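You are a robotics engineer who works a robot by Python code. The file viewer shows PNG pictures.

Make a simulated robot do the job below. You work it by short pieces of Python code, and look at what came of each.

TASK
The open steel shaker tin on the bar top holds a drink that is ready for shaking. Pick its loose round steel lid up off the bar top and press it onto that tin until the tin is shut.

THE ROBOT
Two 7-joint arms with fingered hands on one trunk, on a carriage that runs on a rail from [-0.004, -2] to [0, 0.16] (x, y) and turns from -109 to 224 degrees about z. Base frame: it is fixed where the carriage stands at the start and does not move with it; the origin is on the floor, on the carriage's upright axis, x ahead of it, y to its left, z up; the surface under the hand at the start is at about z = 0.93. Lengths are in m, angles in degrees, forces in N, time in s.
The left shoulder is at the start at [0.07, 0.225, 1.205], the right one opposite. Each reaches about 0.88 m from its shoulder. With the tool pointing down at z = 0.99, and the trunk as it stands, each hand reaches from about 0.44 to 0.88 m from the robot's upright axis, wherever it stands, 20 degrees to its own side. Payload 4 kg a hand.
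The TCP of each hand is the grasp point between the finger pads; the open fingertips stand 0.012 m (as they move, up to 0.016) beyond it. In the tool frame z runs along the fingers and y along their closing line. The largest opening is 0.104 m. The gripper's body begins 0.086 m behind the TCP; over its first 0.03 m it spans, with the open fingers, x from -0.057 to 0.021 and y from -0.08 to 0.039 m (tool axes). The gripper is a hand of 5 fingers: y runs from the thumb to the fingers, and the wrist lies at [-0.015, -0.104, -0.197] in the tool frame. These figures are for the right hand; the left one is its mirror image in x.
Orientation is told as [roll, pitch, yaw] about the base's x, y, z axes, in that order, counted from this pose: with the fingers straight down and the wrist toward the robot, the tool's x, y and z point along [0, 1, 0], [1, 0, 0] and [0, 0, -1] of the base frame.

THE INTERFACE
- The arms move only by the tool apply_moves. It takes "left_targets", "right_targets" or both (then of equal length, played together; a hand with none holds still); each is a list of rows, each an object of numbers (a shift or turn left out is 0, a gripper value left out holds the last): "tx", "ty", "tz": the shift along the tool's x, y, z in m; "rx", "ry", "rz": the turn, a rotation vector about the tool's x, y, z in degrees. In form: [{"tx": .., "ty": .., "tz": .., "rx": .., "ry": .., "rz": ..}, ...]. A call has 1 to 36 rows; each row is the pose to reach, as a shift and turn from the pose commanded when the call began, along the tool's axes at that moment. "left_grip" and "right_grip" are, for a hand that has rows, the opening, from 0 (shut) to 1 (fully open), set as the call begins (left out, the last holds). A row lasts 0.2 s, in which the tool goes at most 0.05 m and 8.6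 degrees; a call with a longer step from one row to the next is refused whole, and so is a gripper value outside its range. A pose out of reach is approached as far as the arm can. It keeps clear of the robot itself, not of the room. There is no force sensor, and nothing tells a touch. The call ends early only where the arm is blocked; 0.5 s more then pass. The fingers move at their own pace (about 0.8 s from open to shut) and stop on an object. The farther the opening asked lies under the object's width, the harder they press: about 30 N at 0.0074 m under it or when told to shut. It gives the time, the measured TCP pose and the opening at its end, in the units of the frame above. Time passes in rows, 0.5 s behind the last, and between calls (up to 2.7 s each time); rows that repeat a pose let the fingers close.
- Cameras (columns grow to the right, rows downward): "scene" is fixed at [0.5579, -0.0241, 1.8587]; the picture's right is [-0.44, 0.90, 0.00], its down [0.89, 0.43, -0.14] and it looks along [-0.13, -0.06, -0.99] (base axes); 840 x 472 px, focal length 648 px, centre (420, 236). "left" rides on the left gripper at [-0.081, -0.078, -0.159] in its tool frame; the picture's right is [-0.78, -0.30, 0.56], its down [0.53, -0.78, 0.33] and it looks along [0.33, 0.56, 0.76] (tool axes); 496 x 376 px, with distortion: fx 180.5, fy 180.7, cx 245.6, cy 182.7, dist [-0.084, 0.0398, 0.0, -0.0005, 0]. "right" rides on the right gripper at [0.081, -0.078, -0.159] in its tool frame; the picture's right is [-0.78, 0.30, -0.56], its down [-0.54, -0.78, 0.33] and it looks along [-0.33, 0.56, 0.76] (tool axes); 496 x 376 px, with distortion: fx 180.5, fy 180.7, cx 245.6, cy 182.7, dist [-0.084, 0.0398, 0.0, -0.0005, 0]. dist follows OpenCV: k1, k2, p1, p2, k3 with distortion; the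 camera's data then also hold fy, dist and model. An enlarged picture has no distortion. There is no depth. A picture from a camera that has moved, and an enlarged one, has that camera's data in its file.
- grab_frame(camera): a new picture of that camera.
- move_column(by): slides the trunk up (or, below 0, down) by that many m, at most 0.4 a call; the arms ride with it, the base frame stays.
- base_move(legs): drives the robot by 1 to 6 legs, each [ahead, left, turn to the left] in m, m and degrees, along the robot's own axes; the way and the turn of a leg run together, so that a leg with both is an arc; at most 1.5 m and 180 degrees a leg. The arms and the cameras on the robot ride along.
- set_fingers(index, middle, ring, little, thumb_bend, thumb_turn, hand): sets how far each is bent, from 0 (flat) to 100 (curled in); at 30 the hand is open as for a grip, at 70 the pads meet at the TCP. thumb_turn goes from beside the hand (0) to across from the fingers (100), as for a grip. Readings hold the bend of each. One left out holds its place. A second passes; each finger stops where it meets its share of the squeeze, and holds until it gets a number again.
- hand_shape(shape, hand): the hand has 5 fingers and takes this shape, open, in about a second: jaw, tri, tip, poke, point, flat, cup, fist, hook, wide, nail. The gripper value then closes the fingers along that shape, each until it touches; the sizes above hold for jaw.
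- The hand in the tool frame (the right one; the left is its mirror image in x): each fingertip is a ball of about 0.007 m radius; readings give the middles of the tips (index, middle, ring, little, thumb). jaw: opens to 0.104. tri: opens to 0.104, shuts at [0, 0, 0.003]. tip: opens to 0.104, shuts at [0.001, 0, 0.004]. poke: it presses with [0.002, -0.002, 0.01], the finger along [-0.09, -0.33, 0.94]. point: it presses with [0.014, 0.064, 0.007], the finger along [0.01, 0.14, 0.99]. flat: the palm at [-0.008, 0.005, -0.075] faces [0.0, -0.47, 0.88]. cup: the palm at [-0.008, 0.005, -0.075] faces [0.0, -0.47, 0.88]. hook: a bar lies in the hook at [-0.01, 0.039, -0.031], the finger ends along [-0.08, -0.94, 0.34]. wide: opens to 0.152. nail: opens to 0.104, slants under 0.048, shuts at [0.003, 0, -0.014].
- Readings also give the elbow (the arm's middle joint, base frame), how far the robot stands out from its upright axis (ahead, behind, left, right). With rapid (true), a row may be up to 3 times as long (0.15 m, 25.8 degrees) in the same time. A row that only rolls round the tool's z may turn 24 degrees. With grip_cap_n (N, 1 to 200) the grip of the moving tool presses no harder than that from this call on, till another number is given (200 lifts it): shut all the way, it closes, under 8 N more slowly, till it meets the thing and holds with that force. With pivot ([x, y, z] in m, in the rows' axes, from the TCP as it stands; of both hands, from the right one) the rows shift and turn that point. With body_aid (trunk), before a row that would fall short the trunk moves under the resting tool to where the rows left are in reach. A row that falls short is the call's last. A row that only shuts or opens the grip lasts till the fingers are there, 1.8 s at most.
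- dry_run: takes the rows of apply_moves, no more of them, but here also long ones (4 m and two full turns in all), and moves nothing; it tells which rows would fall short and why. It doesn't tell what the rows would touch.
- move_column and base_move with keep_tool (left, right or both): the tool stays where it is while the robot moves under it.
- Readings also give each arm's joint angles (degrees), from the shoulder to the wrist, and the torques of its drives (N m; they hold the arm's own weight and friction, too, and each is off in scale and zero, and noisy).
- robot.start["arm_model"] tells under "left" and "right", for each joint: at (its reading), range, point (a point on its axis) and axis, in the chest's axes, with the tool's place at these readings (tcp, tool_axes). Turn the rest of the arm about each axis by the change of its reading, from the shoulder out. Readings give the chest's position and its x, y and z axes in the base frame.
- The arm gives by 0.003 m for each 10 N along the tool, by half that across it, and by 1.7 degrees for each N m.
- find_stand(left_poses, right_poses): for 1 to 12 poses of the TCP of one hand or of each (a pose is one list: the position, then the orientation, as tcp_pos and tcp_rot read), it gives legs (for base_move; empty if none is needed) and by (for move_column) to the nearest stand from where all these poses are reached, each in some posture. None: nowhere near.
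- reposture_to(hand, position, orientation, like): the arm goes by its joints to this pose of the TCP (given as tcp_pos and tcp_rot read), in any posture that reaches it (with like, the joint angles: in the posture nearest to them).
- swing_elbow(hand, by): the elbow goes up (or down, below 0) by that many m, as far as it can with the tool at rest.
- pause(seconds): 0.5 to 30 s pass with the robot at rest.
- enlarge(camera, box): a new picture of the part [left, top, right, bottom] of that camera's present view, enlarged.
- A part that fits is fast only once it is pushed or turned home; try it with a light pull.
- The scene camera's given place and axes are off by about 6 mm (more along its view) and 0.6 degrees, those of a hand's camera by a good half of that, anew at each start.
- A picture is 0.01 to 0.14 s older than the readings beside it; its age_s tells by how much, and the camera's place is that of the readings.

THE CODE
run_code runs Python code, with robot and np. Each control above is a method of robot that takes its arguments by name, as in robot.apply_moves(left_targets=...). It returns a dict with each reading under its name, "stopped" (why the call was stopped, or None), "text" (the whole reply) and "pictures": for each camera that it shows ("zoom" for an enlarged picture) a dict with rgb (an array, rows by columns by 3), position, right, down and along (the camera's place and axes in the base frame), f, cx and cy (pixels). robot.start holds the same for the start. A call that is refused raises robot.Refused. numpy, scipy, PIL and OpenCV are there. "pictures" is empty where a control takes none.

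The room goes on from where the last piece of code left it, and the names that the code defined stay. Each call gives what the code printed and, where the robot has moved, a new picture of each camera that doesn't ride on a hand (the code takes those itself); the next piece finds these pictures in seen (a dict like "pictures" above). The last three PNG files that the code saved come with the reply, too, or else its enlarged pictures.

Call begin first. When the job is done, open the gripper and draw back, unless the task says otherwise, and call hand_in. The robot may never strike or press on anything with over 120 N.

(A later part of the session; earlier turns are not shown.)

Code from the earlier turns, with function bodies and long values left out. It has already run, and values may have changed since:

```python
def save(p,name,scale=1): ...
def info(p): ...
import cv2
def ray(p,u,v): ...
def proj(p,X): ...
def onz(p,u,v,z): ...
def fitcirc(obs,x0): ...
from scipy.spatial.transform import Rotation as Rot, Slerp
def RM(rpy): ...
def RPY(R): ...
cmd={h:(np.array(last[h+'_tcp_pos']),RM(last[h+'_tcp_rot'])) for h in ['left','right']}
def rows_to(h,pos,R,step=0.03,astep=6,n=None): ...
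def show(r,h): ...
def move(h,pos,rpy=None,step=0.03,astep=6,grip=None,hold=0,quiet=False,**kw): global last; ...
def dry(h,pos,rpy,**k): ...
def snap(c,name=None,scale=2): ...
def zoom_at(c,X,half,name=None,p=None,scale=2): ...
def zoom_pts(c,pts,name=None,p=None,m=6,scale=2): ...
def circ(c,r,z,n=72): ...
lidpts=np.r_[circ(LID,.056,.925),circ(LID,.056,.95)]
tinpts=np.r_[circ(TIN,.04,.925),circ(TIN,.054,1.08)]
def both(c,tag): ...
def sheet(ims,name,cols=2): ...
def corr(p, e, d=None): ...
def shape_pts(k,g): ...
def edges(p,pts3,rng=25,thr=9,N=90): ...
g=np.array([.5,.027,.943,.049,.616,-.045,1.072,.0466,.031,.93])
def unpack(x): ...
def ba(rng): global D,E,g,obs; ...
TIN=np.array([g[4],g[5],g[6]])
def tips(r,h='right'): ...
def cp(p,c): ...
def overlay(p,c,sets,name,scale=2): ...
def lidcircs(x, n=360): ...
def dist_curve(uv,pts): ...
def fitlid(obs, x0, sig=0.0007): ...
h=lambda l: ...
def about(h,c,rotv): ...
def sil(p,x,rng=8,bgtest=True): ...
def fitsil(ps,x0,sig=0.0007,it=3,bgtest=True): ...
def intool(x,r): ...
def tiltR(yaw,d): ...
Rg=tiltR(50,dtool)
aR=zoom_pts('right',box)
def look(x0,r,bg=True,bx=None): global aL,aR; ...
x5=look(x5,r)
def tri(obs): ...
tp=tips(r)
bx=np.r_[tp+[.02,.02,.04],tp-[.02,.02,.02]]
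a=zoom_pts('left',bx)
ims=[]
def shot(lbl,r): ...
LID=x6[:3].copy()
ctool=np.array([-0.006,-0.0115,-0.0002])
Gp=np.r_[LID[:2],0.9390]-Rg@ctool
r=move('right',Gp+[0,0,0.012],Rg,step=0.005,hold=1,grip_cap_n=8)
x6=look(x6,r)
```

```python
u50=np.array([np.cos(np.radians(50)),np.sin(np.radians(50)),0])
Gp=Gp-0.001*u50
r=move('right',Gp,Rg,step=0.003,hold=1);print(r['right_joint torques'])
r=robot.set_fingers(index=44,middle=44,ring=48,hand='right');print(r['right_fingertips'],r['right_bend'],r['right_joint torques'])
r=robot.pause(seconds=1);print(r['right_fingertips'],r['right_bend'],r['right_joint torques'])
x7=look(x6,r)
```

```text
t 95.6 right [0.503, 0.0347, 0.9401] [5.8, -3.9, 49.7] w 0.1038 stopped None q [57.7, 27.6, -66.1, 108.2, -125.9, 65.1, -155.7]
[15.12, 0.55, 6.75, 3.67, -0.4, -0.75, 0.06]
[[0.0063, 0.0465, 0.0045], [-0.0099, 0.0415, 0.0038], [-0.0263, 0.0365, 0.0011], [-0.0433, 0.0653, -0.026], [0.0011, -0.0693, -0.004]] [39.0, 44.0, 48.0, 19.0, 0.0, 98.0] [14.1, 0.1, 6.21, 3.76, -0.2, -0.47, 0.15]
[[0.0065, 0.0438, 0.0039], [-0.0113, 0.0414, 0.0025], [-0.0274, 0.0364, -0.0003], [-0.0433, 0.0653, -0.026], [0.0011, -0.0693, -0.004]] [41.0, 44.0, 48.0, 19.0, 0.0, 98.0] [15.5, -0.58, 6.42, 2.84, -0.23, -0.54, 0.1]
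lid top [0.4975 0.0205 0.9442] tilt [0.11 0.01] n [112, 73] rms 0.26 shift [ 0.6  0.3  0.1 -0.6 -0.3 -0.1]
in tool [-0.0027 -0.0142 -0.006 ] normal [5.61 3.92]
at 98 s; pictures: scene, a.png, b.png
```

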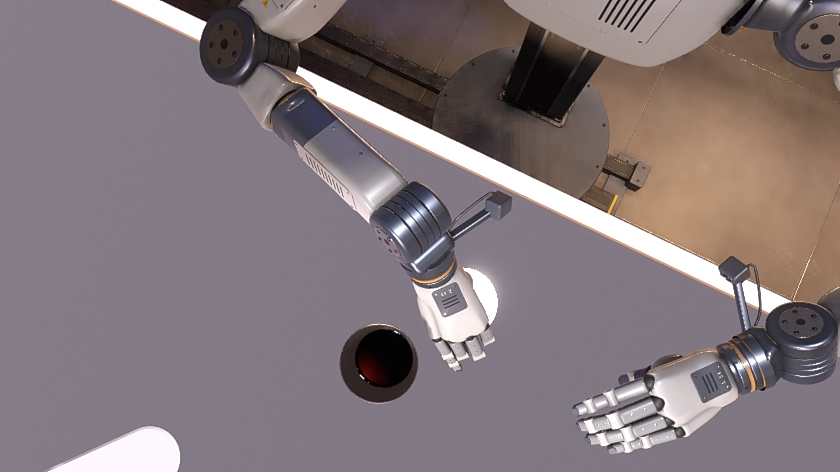

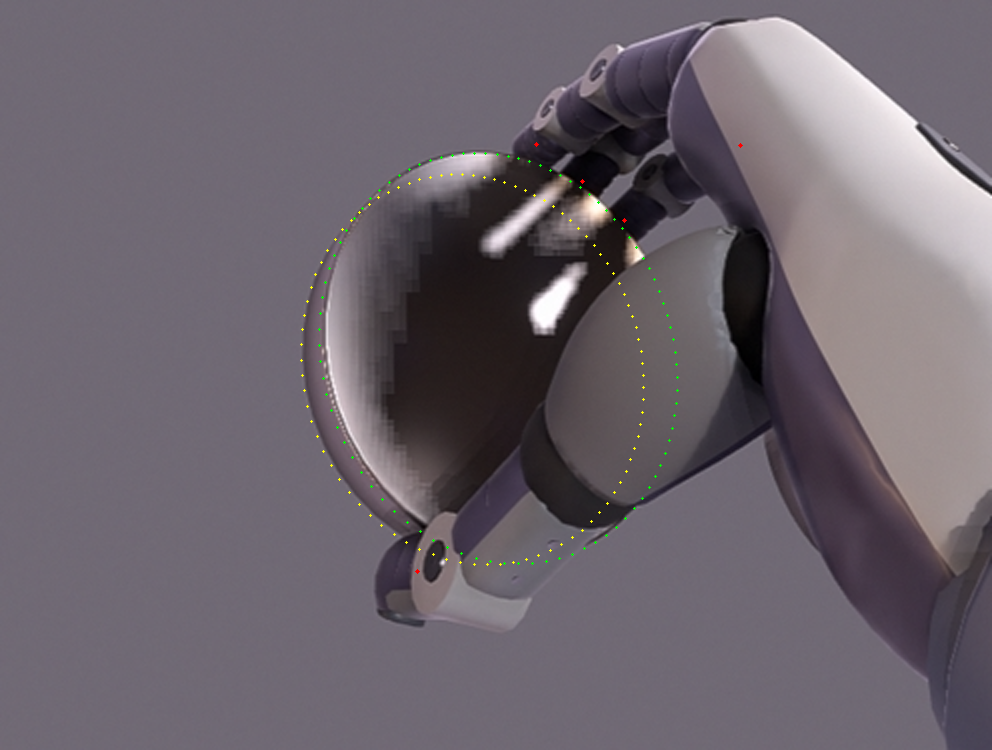

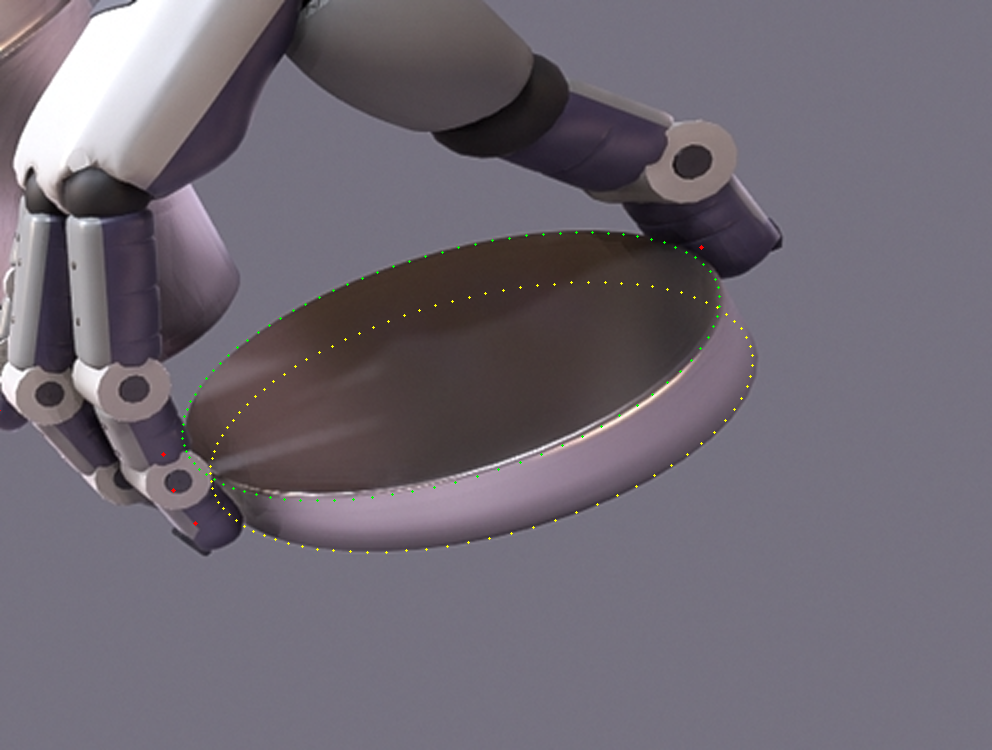

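```python
r=robot.set_fingers(index=45,middle=46,ring=51,hand='right');print(r['right_fingertips'],r['right_bend'],r['right_joint torques'])
r=move('right',cmd['right'][0]+[0,0,0.008],step=0.003,hold=2);print(r['right_fingertips'],r['right_bend'],r['right_joint torques'])
x8=look(x7+[0,0,.008,0,0],r)
r=robot.pause(seconds=6);print(r['right_fingertips'],r['right_bend'])
x8=look(x8,r)
```

```text
[[0.006, 0.041, 0.0035], [-0.0132, 0.0384, 0.0042], [-0.0279, 0.033, 0.0011], [-0.0433, 0.0653, -0.026], [0.0019, -0.0689, -0.0041]] [44.0, 45.0, 50.0, 19.0, 0.0, 97.0] [14.8, 0.48, 5.95, 2.78, -0.24, -0.18, 0.04]
t 100.2 right [0.5037, 0.0355, 0.947] [5.8, -3.8, 49.7] w 0.0957 stopped None q [58.6, 27.5, -65.7, 108.3, -125.0, 65.8, -155.6]
[[0.0067, 0.0413, 0.0042], [-0.0123, 0.0382, 0.004], [-0.0256, 0.0333, -0.0002], [-0.0433, 0.0653, -0.026], [0.0019, -0.0689, -0.0041]] [44.0, 45.0, 51.0, 19.0, 0.0, 97.0] [16.25, -0.69, 7.33, 3.63, -0.35, -0.86, 0.09]
lid top [0.4964 0.0199 0.9507] tilt [-3.01 -2.1 ] n [98, 74] rms 0.3 shift [ 0.5  0.2  0.2 -0.5 -0.2 -0.2]
in tool [-0.004  -0.0164 -0.0052] normal [9.28 4.73]
[[0.0067, 0.0413, 0.0042], [-0.0123, 0.0382, 0.004], [-0.0256, 0.0333, -0.0002], [-0.0433, 0.0653, -0.026], [0.0019, -0.0689, -0.0041]] [44.0, 45.0, 51.0, 19.0, 0.0, 97.0]
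lid top [0.4963 0.02   0.9505] tilt [-3.45 -2.43] n [102, 76] rms 0.29 shift [ 0.5  0.2  0.2 -0.5 -0.2 -0.2]
in tool [-0.004  -0.0164 -0.0051] normal [9.82 4.84]
at 106 s; pictures: scene, a.png, b.png
```

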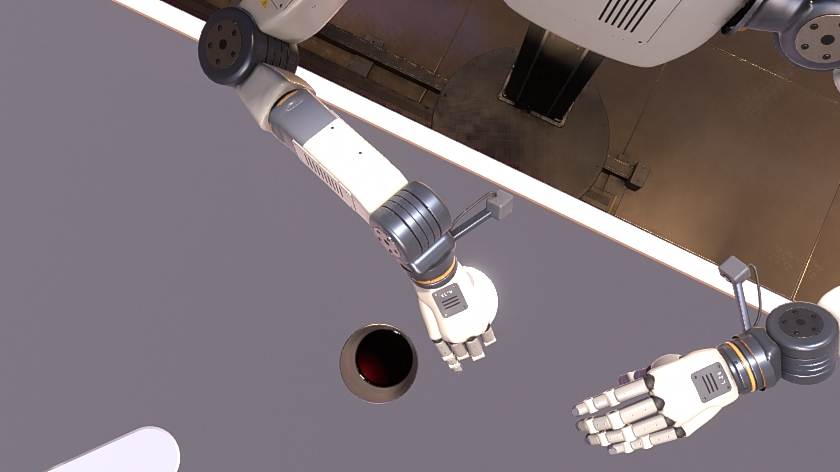

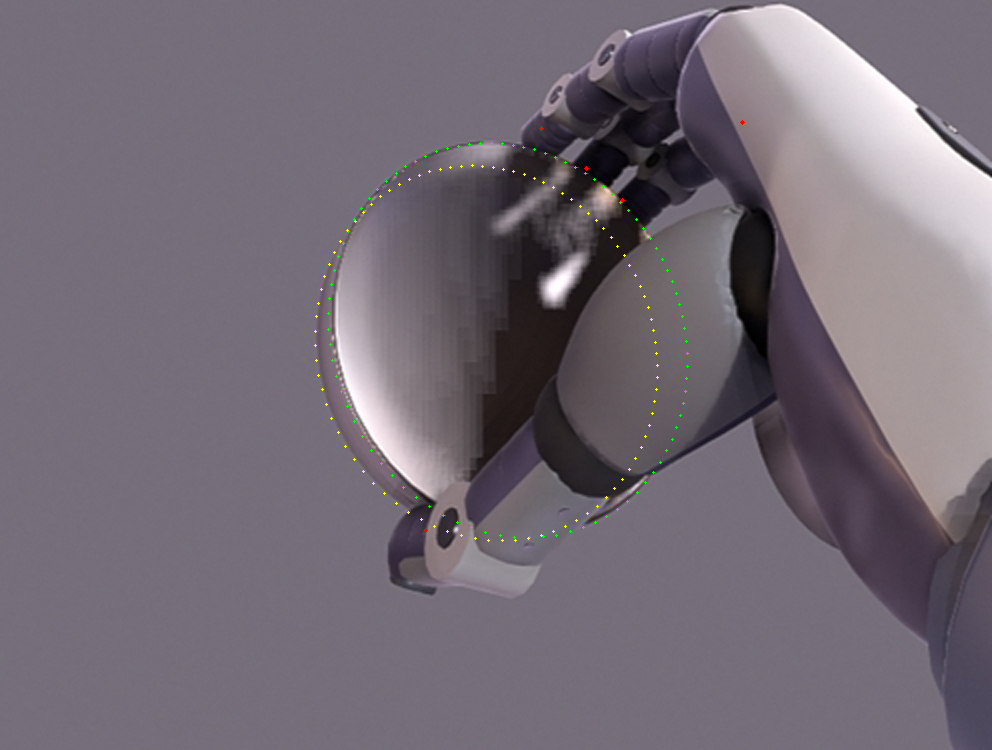

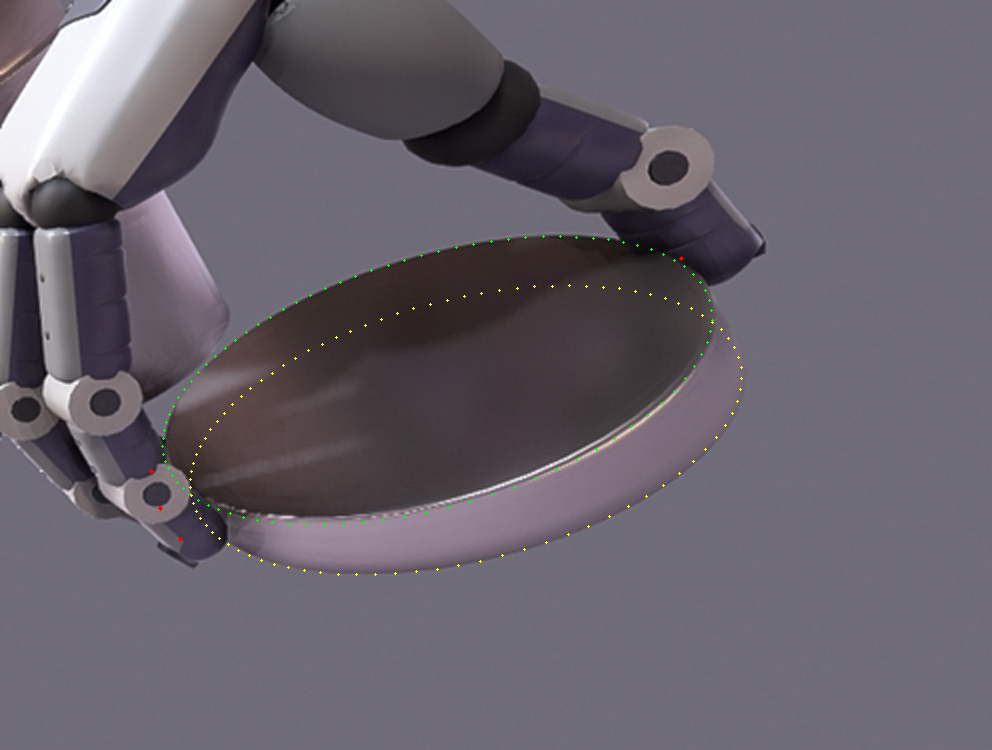

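```python
def lid_in_cmd(x):
    p,R=cmd['right'];n=Rot.from_rotvec([x[3],x[4],0]).apply([0,0,1])
    return R.T@(x[:3]-p),R.T@n
cL,nL=lid_in_cmd(x8);print(cL,nL)
def pose_for(c,yaw):
    R=tiltR(yaw,-nL);return np.array(c)-R@cL,R
pp,RR=pose_for([TIN[0],TIN[1],1.125],35);print(pp,RPY(RR))
dry('right',pp,RPY(RR));dry('right',pp-[0,0,.05],RPY(RR))
dry('left',[0.60,0.16,1.04],[0,-45,-40])
r=move('right',cmd['right'][0]+[0,0,0.175],step=0.02)
print(r['right_fingertips'],r['right_width'])
```

```text
[-0.00451668 -0.01554788 -0.00387856] [ 0.16977244  0.0858522  -0.98173658]
[ 0.62196282 -0.02981607  1.1232939 ] [ 9.81116865 -4.9250314  34.57703377]
every row is in reach
right fingertips at the last pose, as now bent (base frame): [[0.652, 0.0, 1.124], [0.662, -0.017, 1.121], [0.665, -0.033, 1.121], [0.702, -0.032, 1.146], [0.565, -0.068, 1.122]]
every row is in reach
right fingertips at the last pose, as now bent (base frame): [[0.653, 0.0, 1.074], [0.662, -0.017, 1.071], [0.666, -0.033, 1.071], [0.702, -0.032, 1.096], [0.565, -0.068, 1.072]]
every row is in reach
left fingertips at the last pose, as now bent (base frame): [[0.628, 0.127, 1.079], [0.64, 0.14, 1.079], [0.65, 0.154, 1.083], [0.647, 0.175, 1.094], [0.568, 0.186, 0.997]]
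t 108.4 right [0.5048, 0.0335, 1.1239] [5.8, -3.8, 49.7] w 0.0941 stopped None q [76.8, 23.2, -55.6, 107.1, -108.8, 82.4, -151.9]
[[0.0066, 0.0399, 0.0047], [-0.012, 0.0349, 0.0041], [-0.0273, 0.0332, 0.0002], [-0.0433, 0.0653, -0.026], [-0.0002, -0.0684, -0.004]] 0.0941
at 108 s; pictures: scene
```

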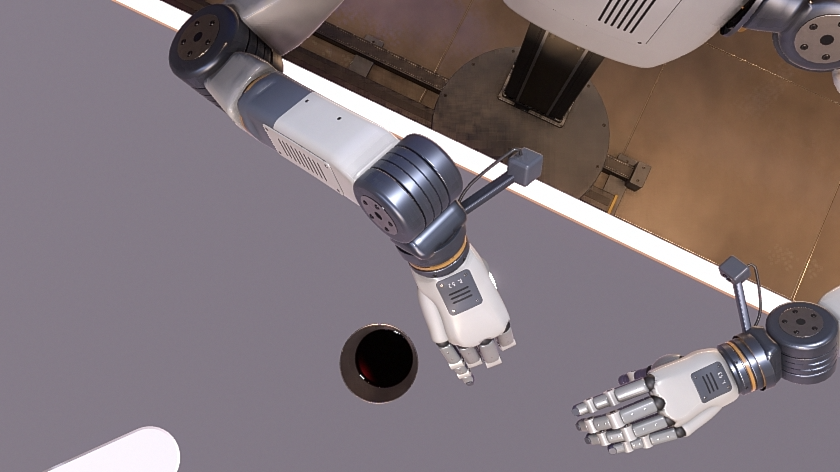

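```python
x9=look(x8+[0,0,.175,0,0],r,bg=False)
```

```text
lid top [0.4957 0.0174 1.1283] tilt [-2.18 -3.05] n [16, 62] rms 0.73 shift [-0.3  0.   0.3  0.3 -0.  -0.3]
in tool [-0.0029 -0.0179 -0.006 ] normal [9.48 3.49]
at 108 s; pictures: a.png, b.png
```

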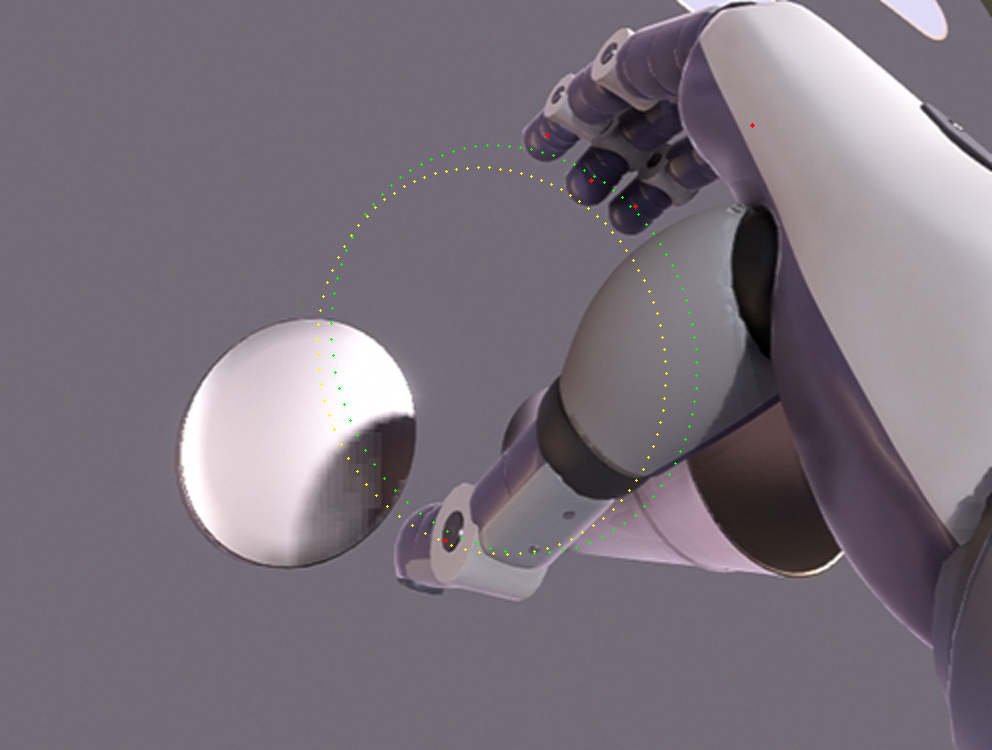

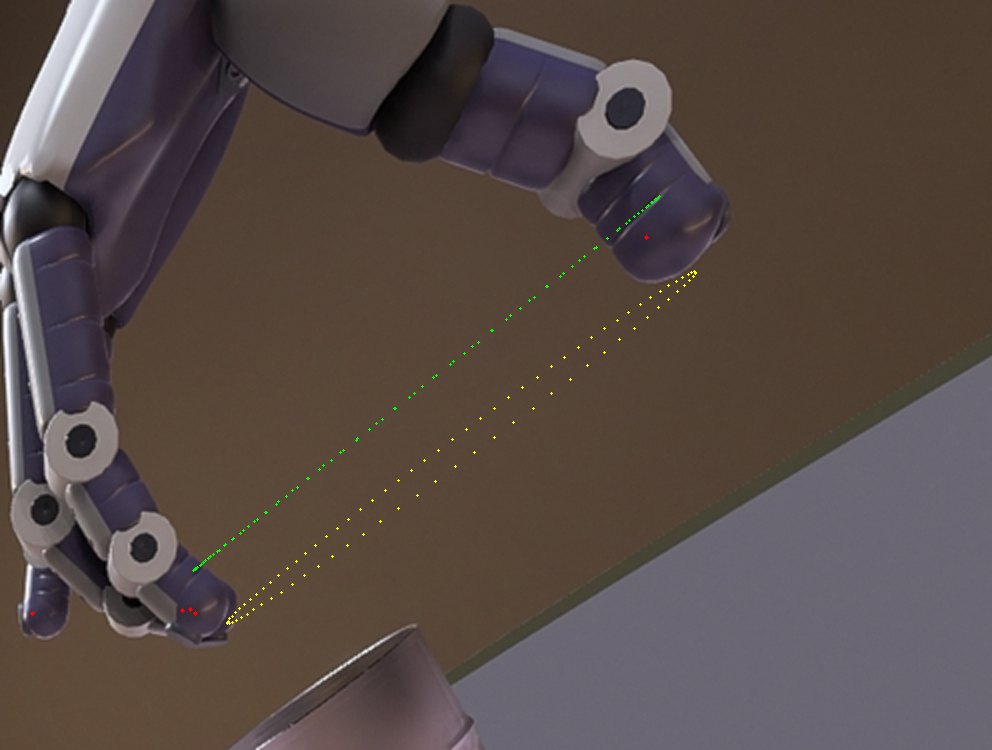

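```python
print(onz(cp(aR,'right'),298/2,443/2,0.94))
c=onz(cp(aR,'right'),298/2,443/2,0.94)
x9=look(np.r_[c[:2],0.9437,0,0],r)
a=zoom_pts('scene',np.r_[lidpts,tinpts]);overlay(a,'scene',[(circ(TIN,g[7],TIN[2]),(0,255,0))],'c.png',1)
```

```text
[0.48253059 0.01207469 0.94      ]
lid top [0.4857 0.0137 0.9437] tilt [-0.01 -0.08] n [138, 127] rms 0.37 shift [ 0.2  0.2 -0.3 -0.2 -0.2  0.3]
in tool [-0.0162 -0.0394  0.1773] normal [5.84 3.76]
at 108 s; pictures: a.png, b.png, c.png
```

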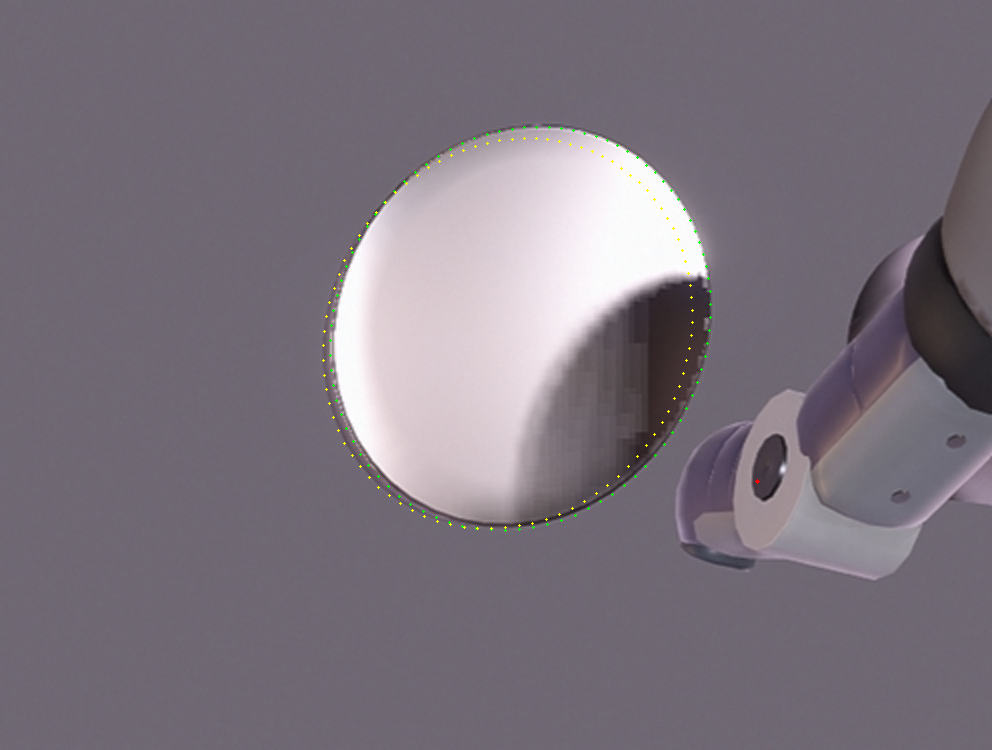

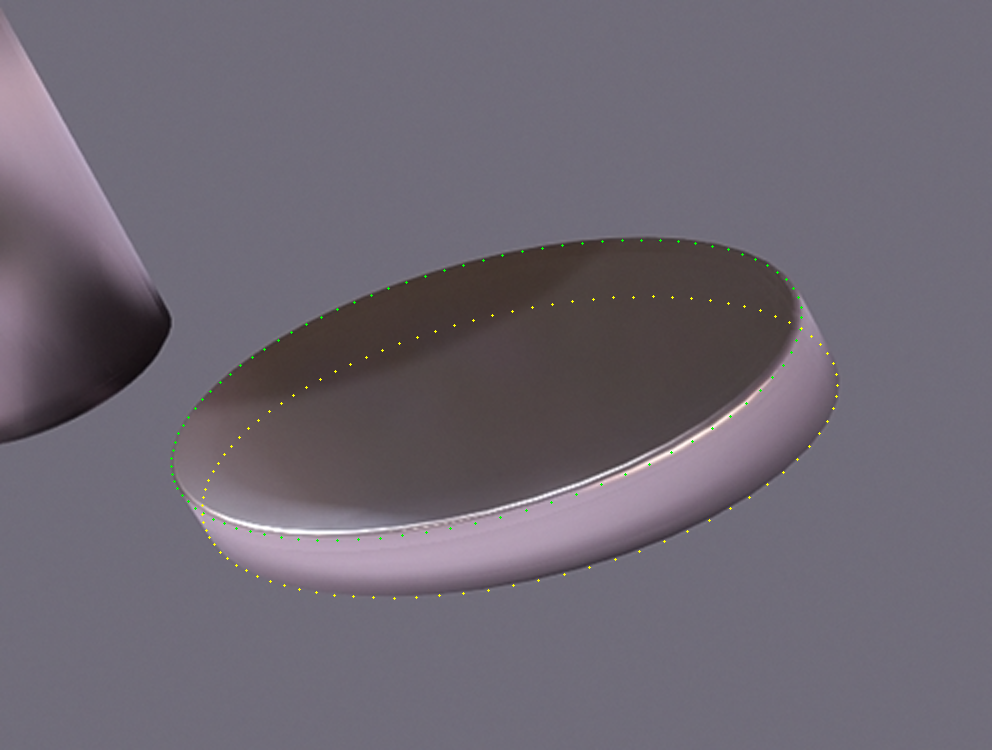

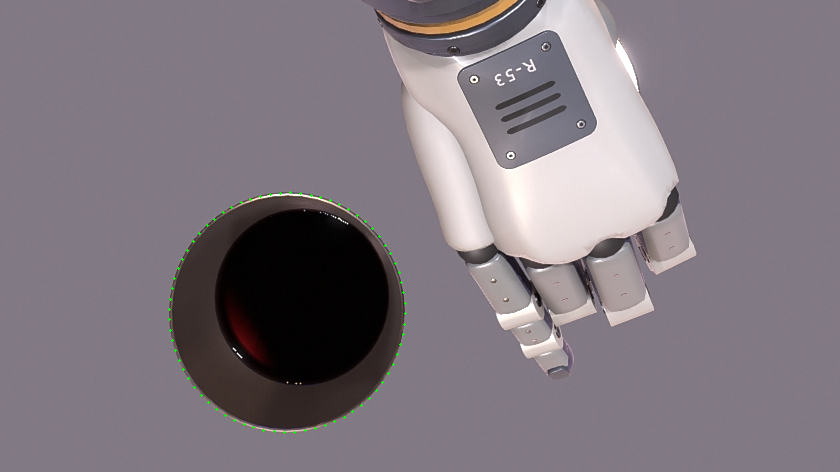

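```python
LID=x9[:3].copy()
r=move('right',[LID[0]-0.006,LID[1]-0.012,1.01],[0,0,48],step=0.02,astep=2,grip_cap_n=200)
r=robot.hand_shape(shape='wide',hand='right')
r=move('right',cmd['right'][0],grip=0.5,hold=2,quiet=True)
r=move('right',cmd['right'][0],grip=0.84,hold=2,quiet=True)
ims=[]
for tb in [52,45,39]:
    r=robot.set_fingers(thumb_bend=tb,hand='right');shot('thumb %d'%tb,r);print(r['right_fingertips'])
sheet(ims,'a.png')
```

```text
t 110.2 right [0.4821, 0.002, 1.0104] [0.0, -0.1, 48.1] w 0.0941 stopped None q [66.2, 29.6, -63.8, 117.0, -122.1, 79.2, -149.7]
thumb 52 [0.0054, 0.0698, -0.005] [-0.0108, -0.0454, 0.0019] [24.0, 24.0, 22.0, 15.0, 33.0, 100.0]
[[0.0054, 0.0698, -0.005], [-0.0108, 0.072, -0.0029], [-0.0283, 0.072, -0.008], [-0.0424, 0.0678, -0.0275], [-0.0108, -0.0454, 0.0019]]
thumb 45 [0.0054, 0.0698, -0.005] [-0.0113, -0.0458, 0.003] [24.0, 24.0, 22.0, 15.0, 32.0, 100.0]
[[0.0054, 0.0698, -0.005], [-0.0108, 0.072, -0.0029], [-0.0283, 0.072, -0.008], [-0.0424, 0.0678, -0.0275], [-0.0113, -0.0458, 0.003]]
thumb 39 [0.0054, 0.0698, -0.005] [-0.0107, -0.0481, 0.0005] [24.0, 24.0, 22.0, 15.0, 32.0, 100.0]
[[0.0054, 0.0698, -0.005], [-0.0108, 0.072, -0.0029], [-0.0283, 0.072, -0.008], [-0.0424, 0.0678, -0.0275], [-0.0107, -0.0481, 0.0005]]
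at 117 s; pictures: scene, a.png
```

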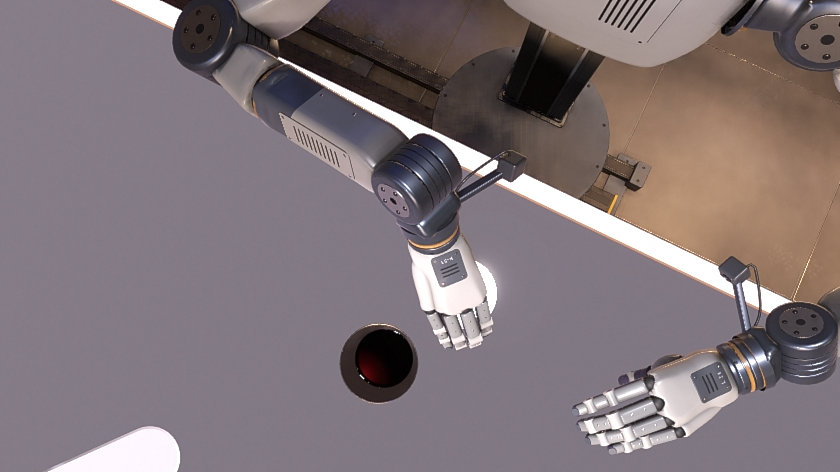

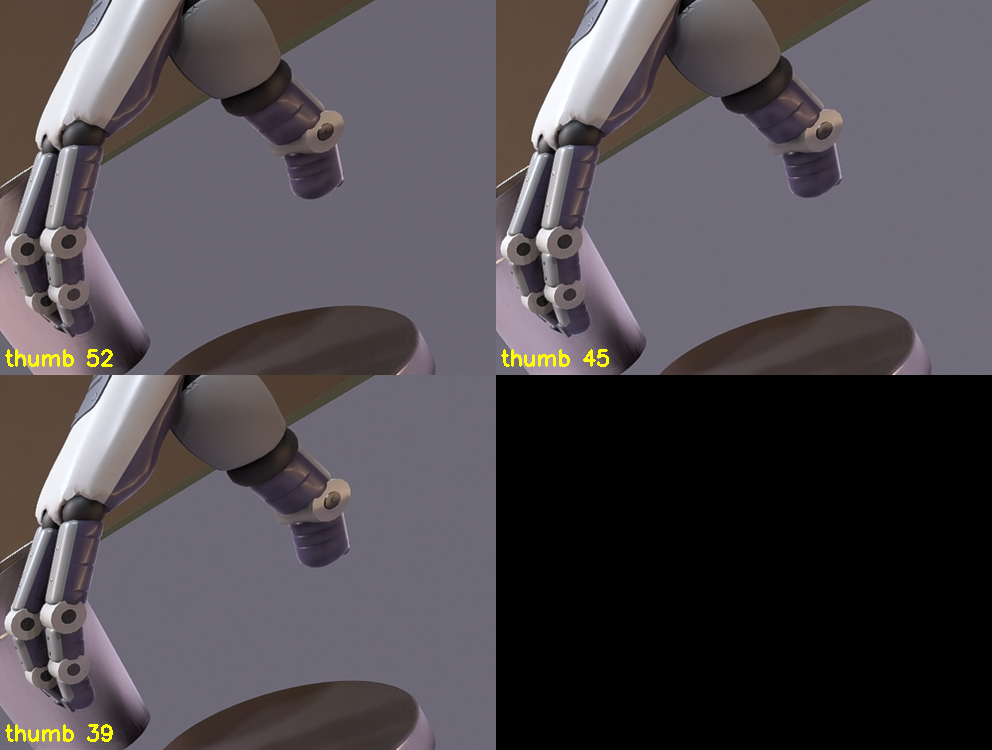

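```python
ims=[]
for tb,tt in [(45,97),(55,97),(45,90),(38,97)]:
    r=robot.set_fingers(thumb_bend=tb,thumb_turn=tt,hand='right');shot('thumb %d %d'%(tb,tt),r)
sheet(ims,'a.png')
tp=tips(r);save(zoom_pts('right',np.r_[tp+.025,tp-.025]),'b.png',2)
```

```text
thumb 45 97 [0.0054, 0.0698, -0.005] [0.0032, -0.0498, 0.003] [24.0, 24.0, 22.0, 15.0, 33.0, 97.0]
thumb 55 97 [0.0054, 0.0698, -0.005] [0.0017, -0.0395, 0.0039] [24.0, 24.0, 22.0, 15.0, 33.0, 98.0]
thumb 45 90 [0.0054, 0.0698, -0.005] [0.0143, -0.047, 0.0028] [24.0, 24.0, 22.0, 15.0, 33.0, 92.0]
thumb 38 97 [0.0054, 0.0698, -0.005] [0.0051, -0.0488, 0.0021] [24.0, 24.0, 22.0, 15.0, 33.0, 96.0]
at 121 s; pictures: scene, a.png, b.png
```

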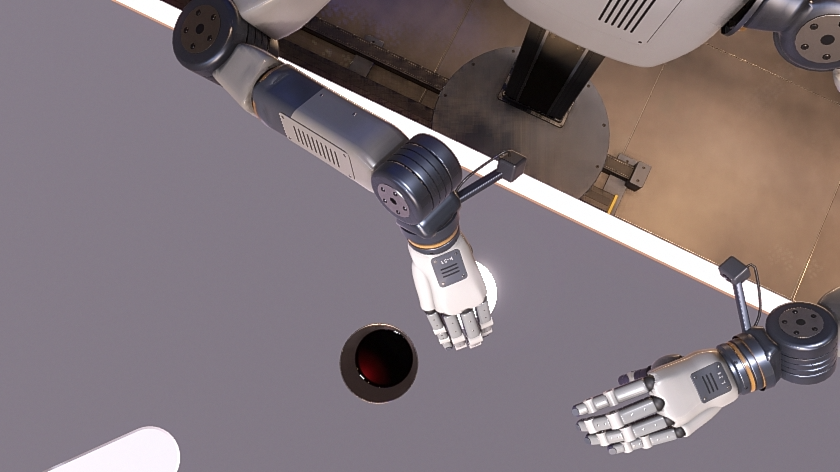

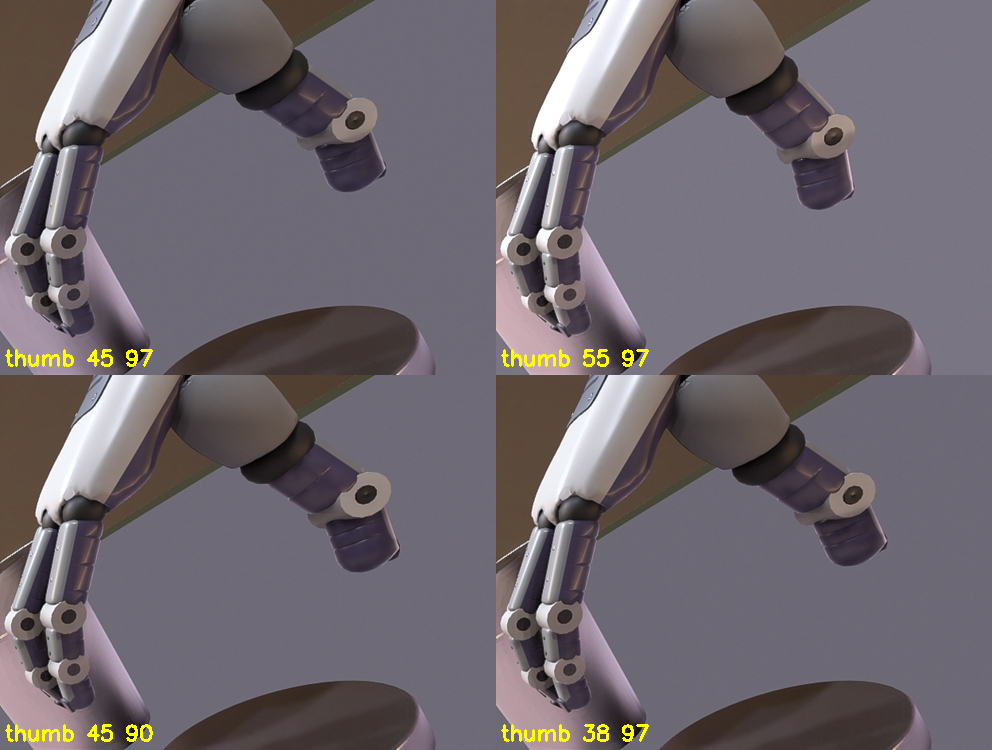

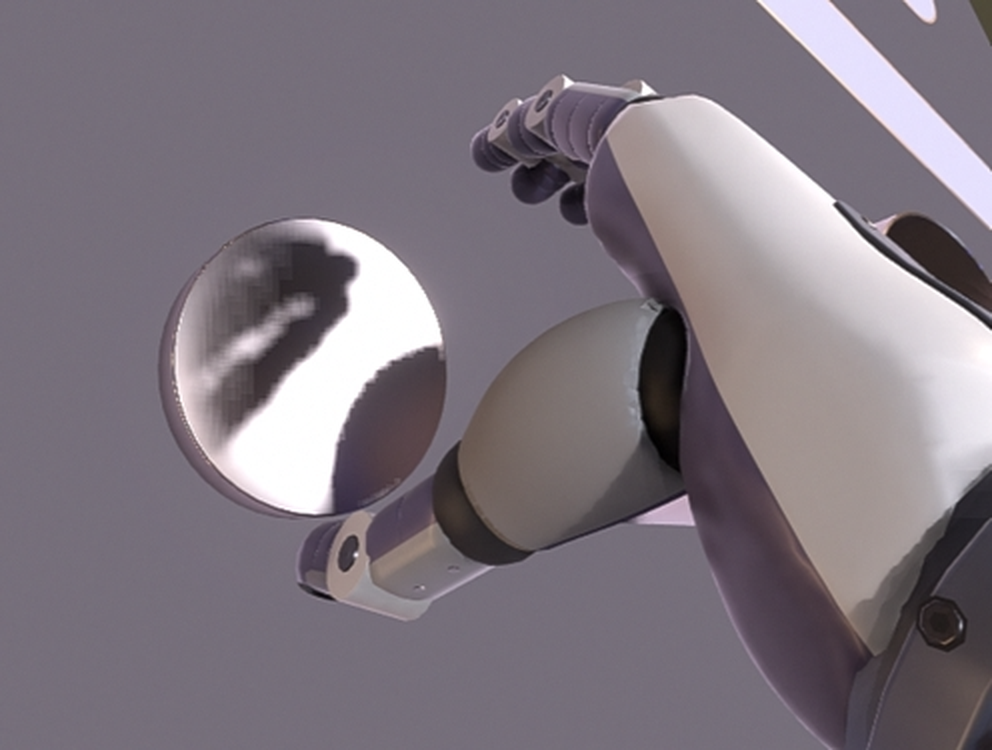

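```python
ims=[]
for tb,tt in [(65,98),(42,98),(65,98),(42,98)]:
    r=robot.set_fingers(thumb_bend=tb,thumb_turn=tt,hand='right');print(r['right_fingertips'][4],r['right_bend'])
    r=robot.pause(seconds=1.5);shot('thumb %d %d'%(tb,tt),r)
sheet(ims,'a.png')
```

```text
[0.0015, -0.0255, 0.0053] [24.0, 24.0, 22.0, 15.0, 34.0, 99.0]
thumb 65 98 [0.0054, 0.0698, -0.005] [0.0025, -0.015, 0.0029] [24.0, 24.0, 22.0, 15.0, 66.0, 99.0]
[0.0029, -0.0446, 0.0028] [24.0, 24.0, 22.0, 15.0, 34.0, 98.0]
thumb 42 98 [0.0054, 0.0698, -0.005] [0.0029, -0.0471, 0.0029] [24.0, 24.0, 22.0, 15.0, 33.0, 98.0]
[0.0028, -0.0192, 0.0049] [24.0, 24.0, 22.0, 15.0, 38.0, 99.0]
thumb 65 98 [0.0054, 0.0698, -0.005] [0.0028, -0.0141, 0.0032] [24.0, 24.0, 22.0, 15.0, 65.0, 99.0]
[0.0024, -0.0452, 0.0027] [24.0, 24.0, 22.0, 15.0, 34.0, 97.0]
thumb 42 98 [0.0054, 0.0698, -0.005] [0.0032, -0.0478, 0.0027] [24.0, 24.0, 22.0, 15.0, 33.0, 98.0]
at 132 s; pictures: scene, a.png
```

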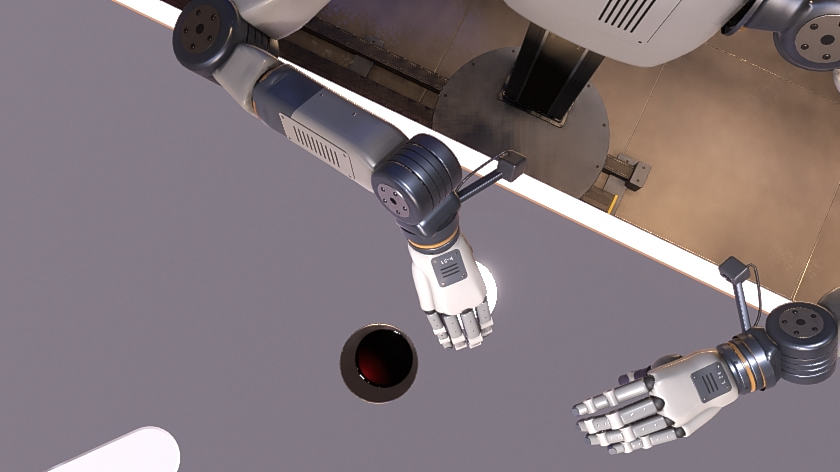

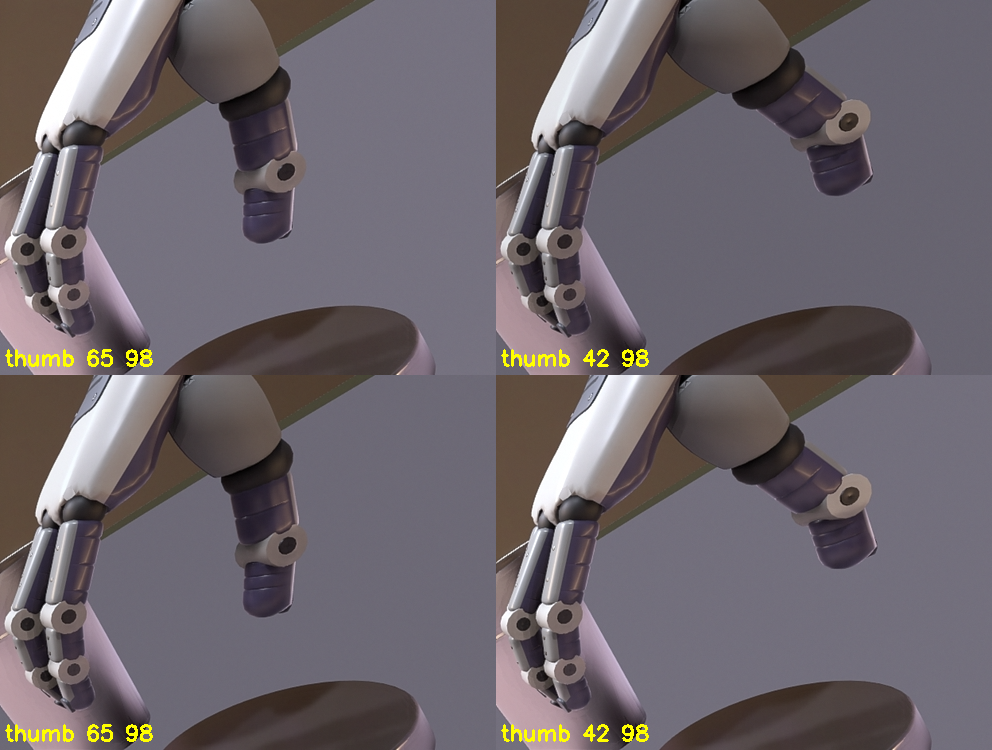

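```python
r=robot.set_fingers(thumb_bend=34,thumb_turn=99.5,hand='right');r=robot.pause(seconds=1);print(r['right_fingertips'])
dtool=np.array([0.03,0.07,1]);dtool/=np.linalg.norm(dtool)
Rg=tiltR(45,dtool);print(RPY(Rg))
ctool=np.array([-0.002,0.0092,-0.0001])
Gp=np.r_[LID[:2],0.9388]-Rg@ctool;print(Gp)
r=move('right',Gp+[0,0,0.03],Rg,step=0.01,astep=2)
r=move('right',Gp+[0,0,0.013],Rg,step=0.005,hold=1,grip_cap_n=16)
tp=tips(r);print(np.round(tp,4),np.round(np.hypot(*(tp[:,:2]-LID[:2]).T),4))
x9=look(x9,r)
```

```text
[[0.0054, 0.0698, -0.005], [-0.0108, 0.072, -0.0029], [-0.0283, 0.072, -0.008], [-0.0424, 0.0678, -0.0275], [-0.0003, -0.0549, 0.0035]]
[-1.718358    4.00237813 44.93995342]
[0.47774894 0.00859877 0.9392826 ]
t 135.5 right [0.4793, 0.0093, 0.97] [-1.6, 3.6, 45.1] w 0.1105 stopped None q [64.5, 27.0, -68.5, 115.1, -127.5, 80.7, -146.0]
t 136.7 right [0.4796, 0.0099, 0.9533] [-1.6, 3.6, 45.2] w 0.1105 stopped None q [63.0, 27.3, -69.7, 114.5, -129.3, 78.9, -146.2]
[[ 0.525   0.0634  0.9538]
 [ 0.538   0.0535  0.952 ]
 [ 0.5505  0.0415  0.9575]
 [ 0.5581  0.0299  0.9777]
 [ 0.4411 -0.0294  0.9533]] [0.0634 0.0657 0.0706 0.0742 0.062 ]
lid top [0.4863 0.0139 0.9445] tilt [0.03 0.01] n [134, 93] rms 0.28 shift [ 1.   0.1  0.4 -1.  -0.1 -0.4]
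in tool [-0.0017  0.0081  0.0084] normal [-1.63 -3.61]
at 137 s; pictures: scene, a.png, b.png
```

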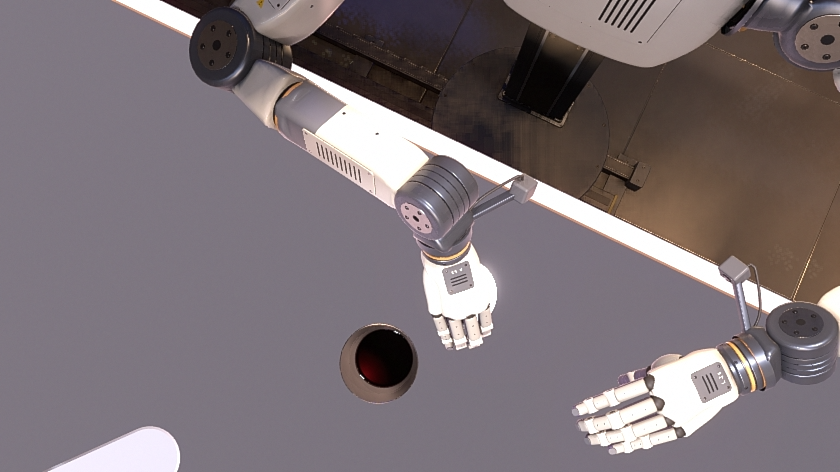

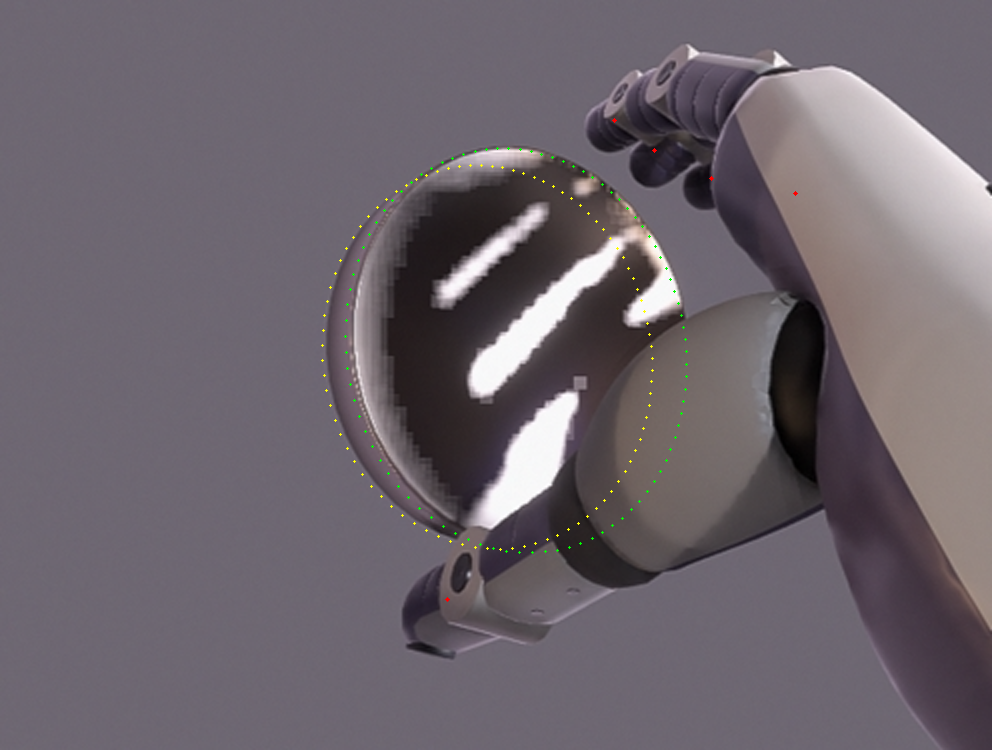

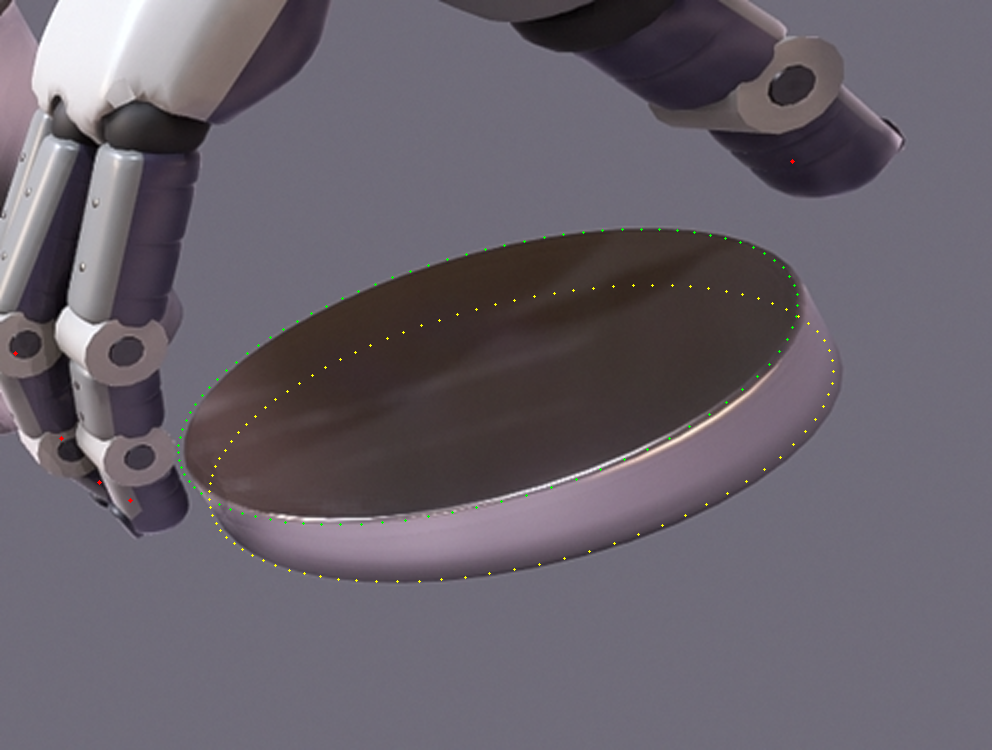

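```python
u45=np.array([.7071,.7071,0])
Gp=Gp-0.0022*u45
r=move('right',Gp+[0,0,0.024],Rg,step=0.006,grip_cap_n=200)
r=robot.set_fingers(thumb_bend=64,thumb_turn=99.5,hand='right');r=robot.pause(seconds=1)
r=robot.set_fingers(thumb_bend=40,thumb_turn=99.5,hand='right');r=robot.pause(seconds=1);print(r['right_fingertips'])
r=move('right',Gp+[0,0,0.009],Rg,step=0.004,hold=1,grip_cap_n=16)
tp=tips(r);print(np.round(tp,4),np.round(np.hypot(*(tp[:,:2]-LID[:2]).T),4),r['right_joint torques'])
x9=look(x9,r)
```

```text
t 137.6 right [0.4777, 0.0069, 0.9636] [-1.6, 3.7, 45.0] w 0.1106 stopped None q [64.1, 27.5, -69.0, 115.2, -127.9, 79.9, -146.0]
[[0.0054, 0.0698, -0.005], [-0.0108, 0.072, -0.0029], [-0.0283, 0.072, -0.008], [-0.0424, 0.0678, -0.0275], [0.0004, -0.0504, 0.0032]]
t 143.1 right [0.4775, 0.0079, 0.9494] [-1.6, 3.6, 45.1] w 0.1142 stopped None q [62.7, 27.7, -70.1, 114.8, -129.6, 78.4, -146.1]
[[ 0.523   0.0614  0.9499]
 [ 0.536   0.0514  0.9481]
 [ 0.5485  0.0394  0.9536]
 [ 0.556   0.0277  0.9738]
 [ 0.4362 -0.0346  0.9517]] [0.0605 0.0629 0.0679 0.0717 0.0691] [14.96, 0.03, 6.66, 2.59, -0.59, -0.68, 0.07]
lid top [0.4866 0.0135 0.9441] tilt [-0.   -0.03] n [131, 90] rms 0.3 shift [ 1.2 -0.   0.1 -1.2  0.  -0.1]
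in tool [-0.0024  0.0107  0.0048] normal [-1.57 -3.62]
at 143 s; pictures: scene, a.png, b.png
```

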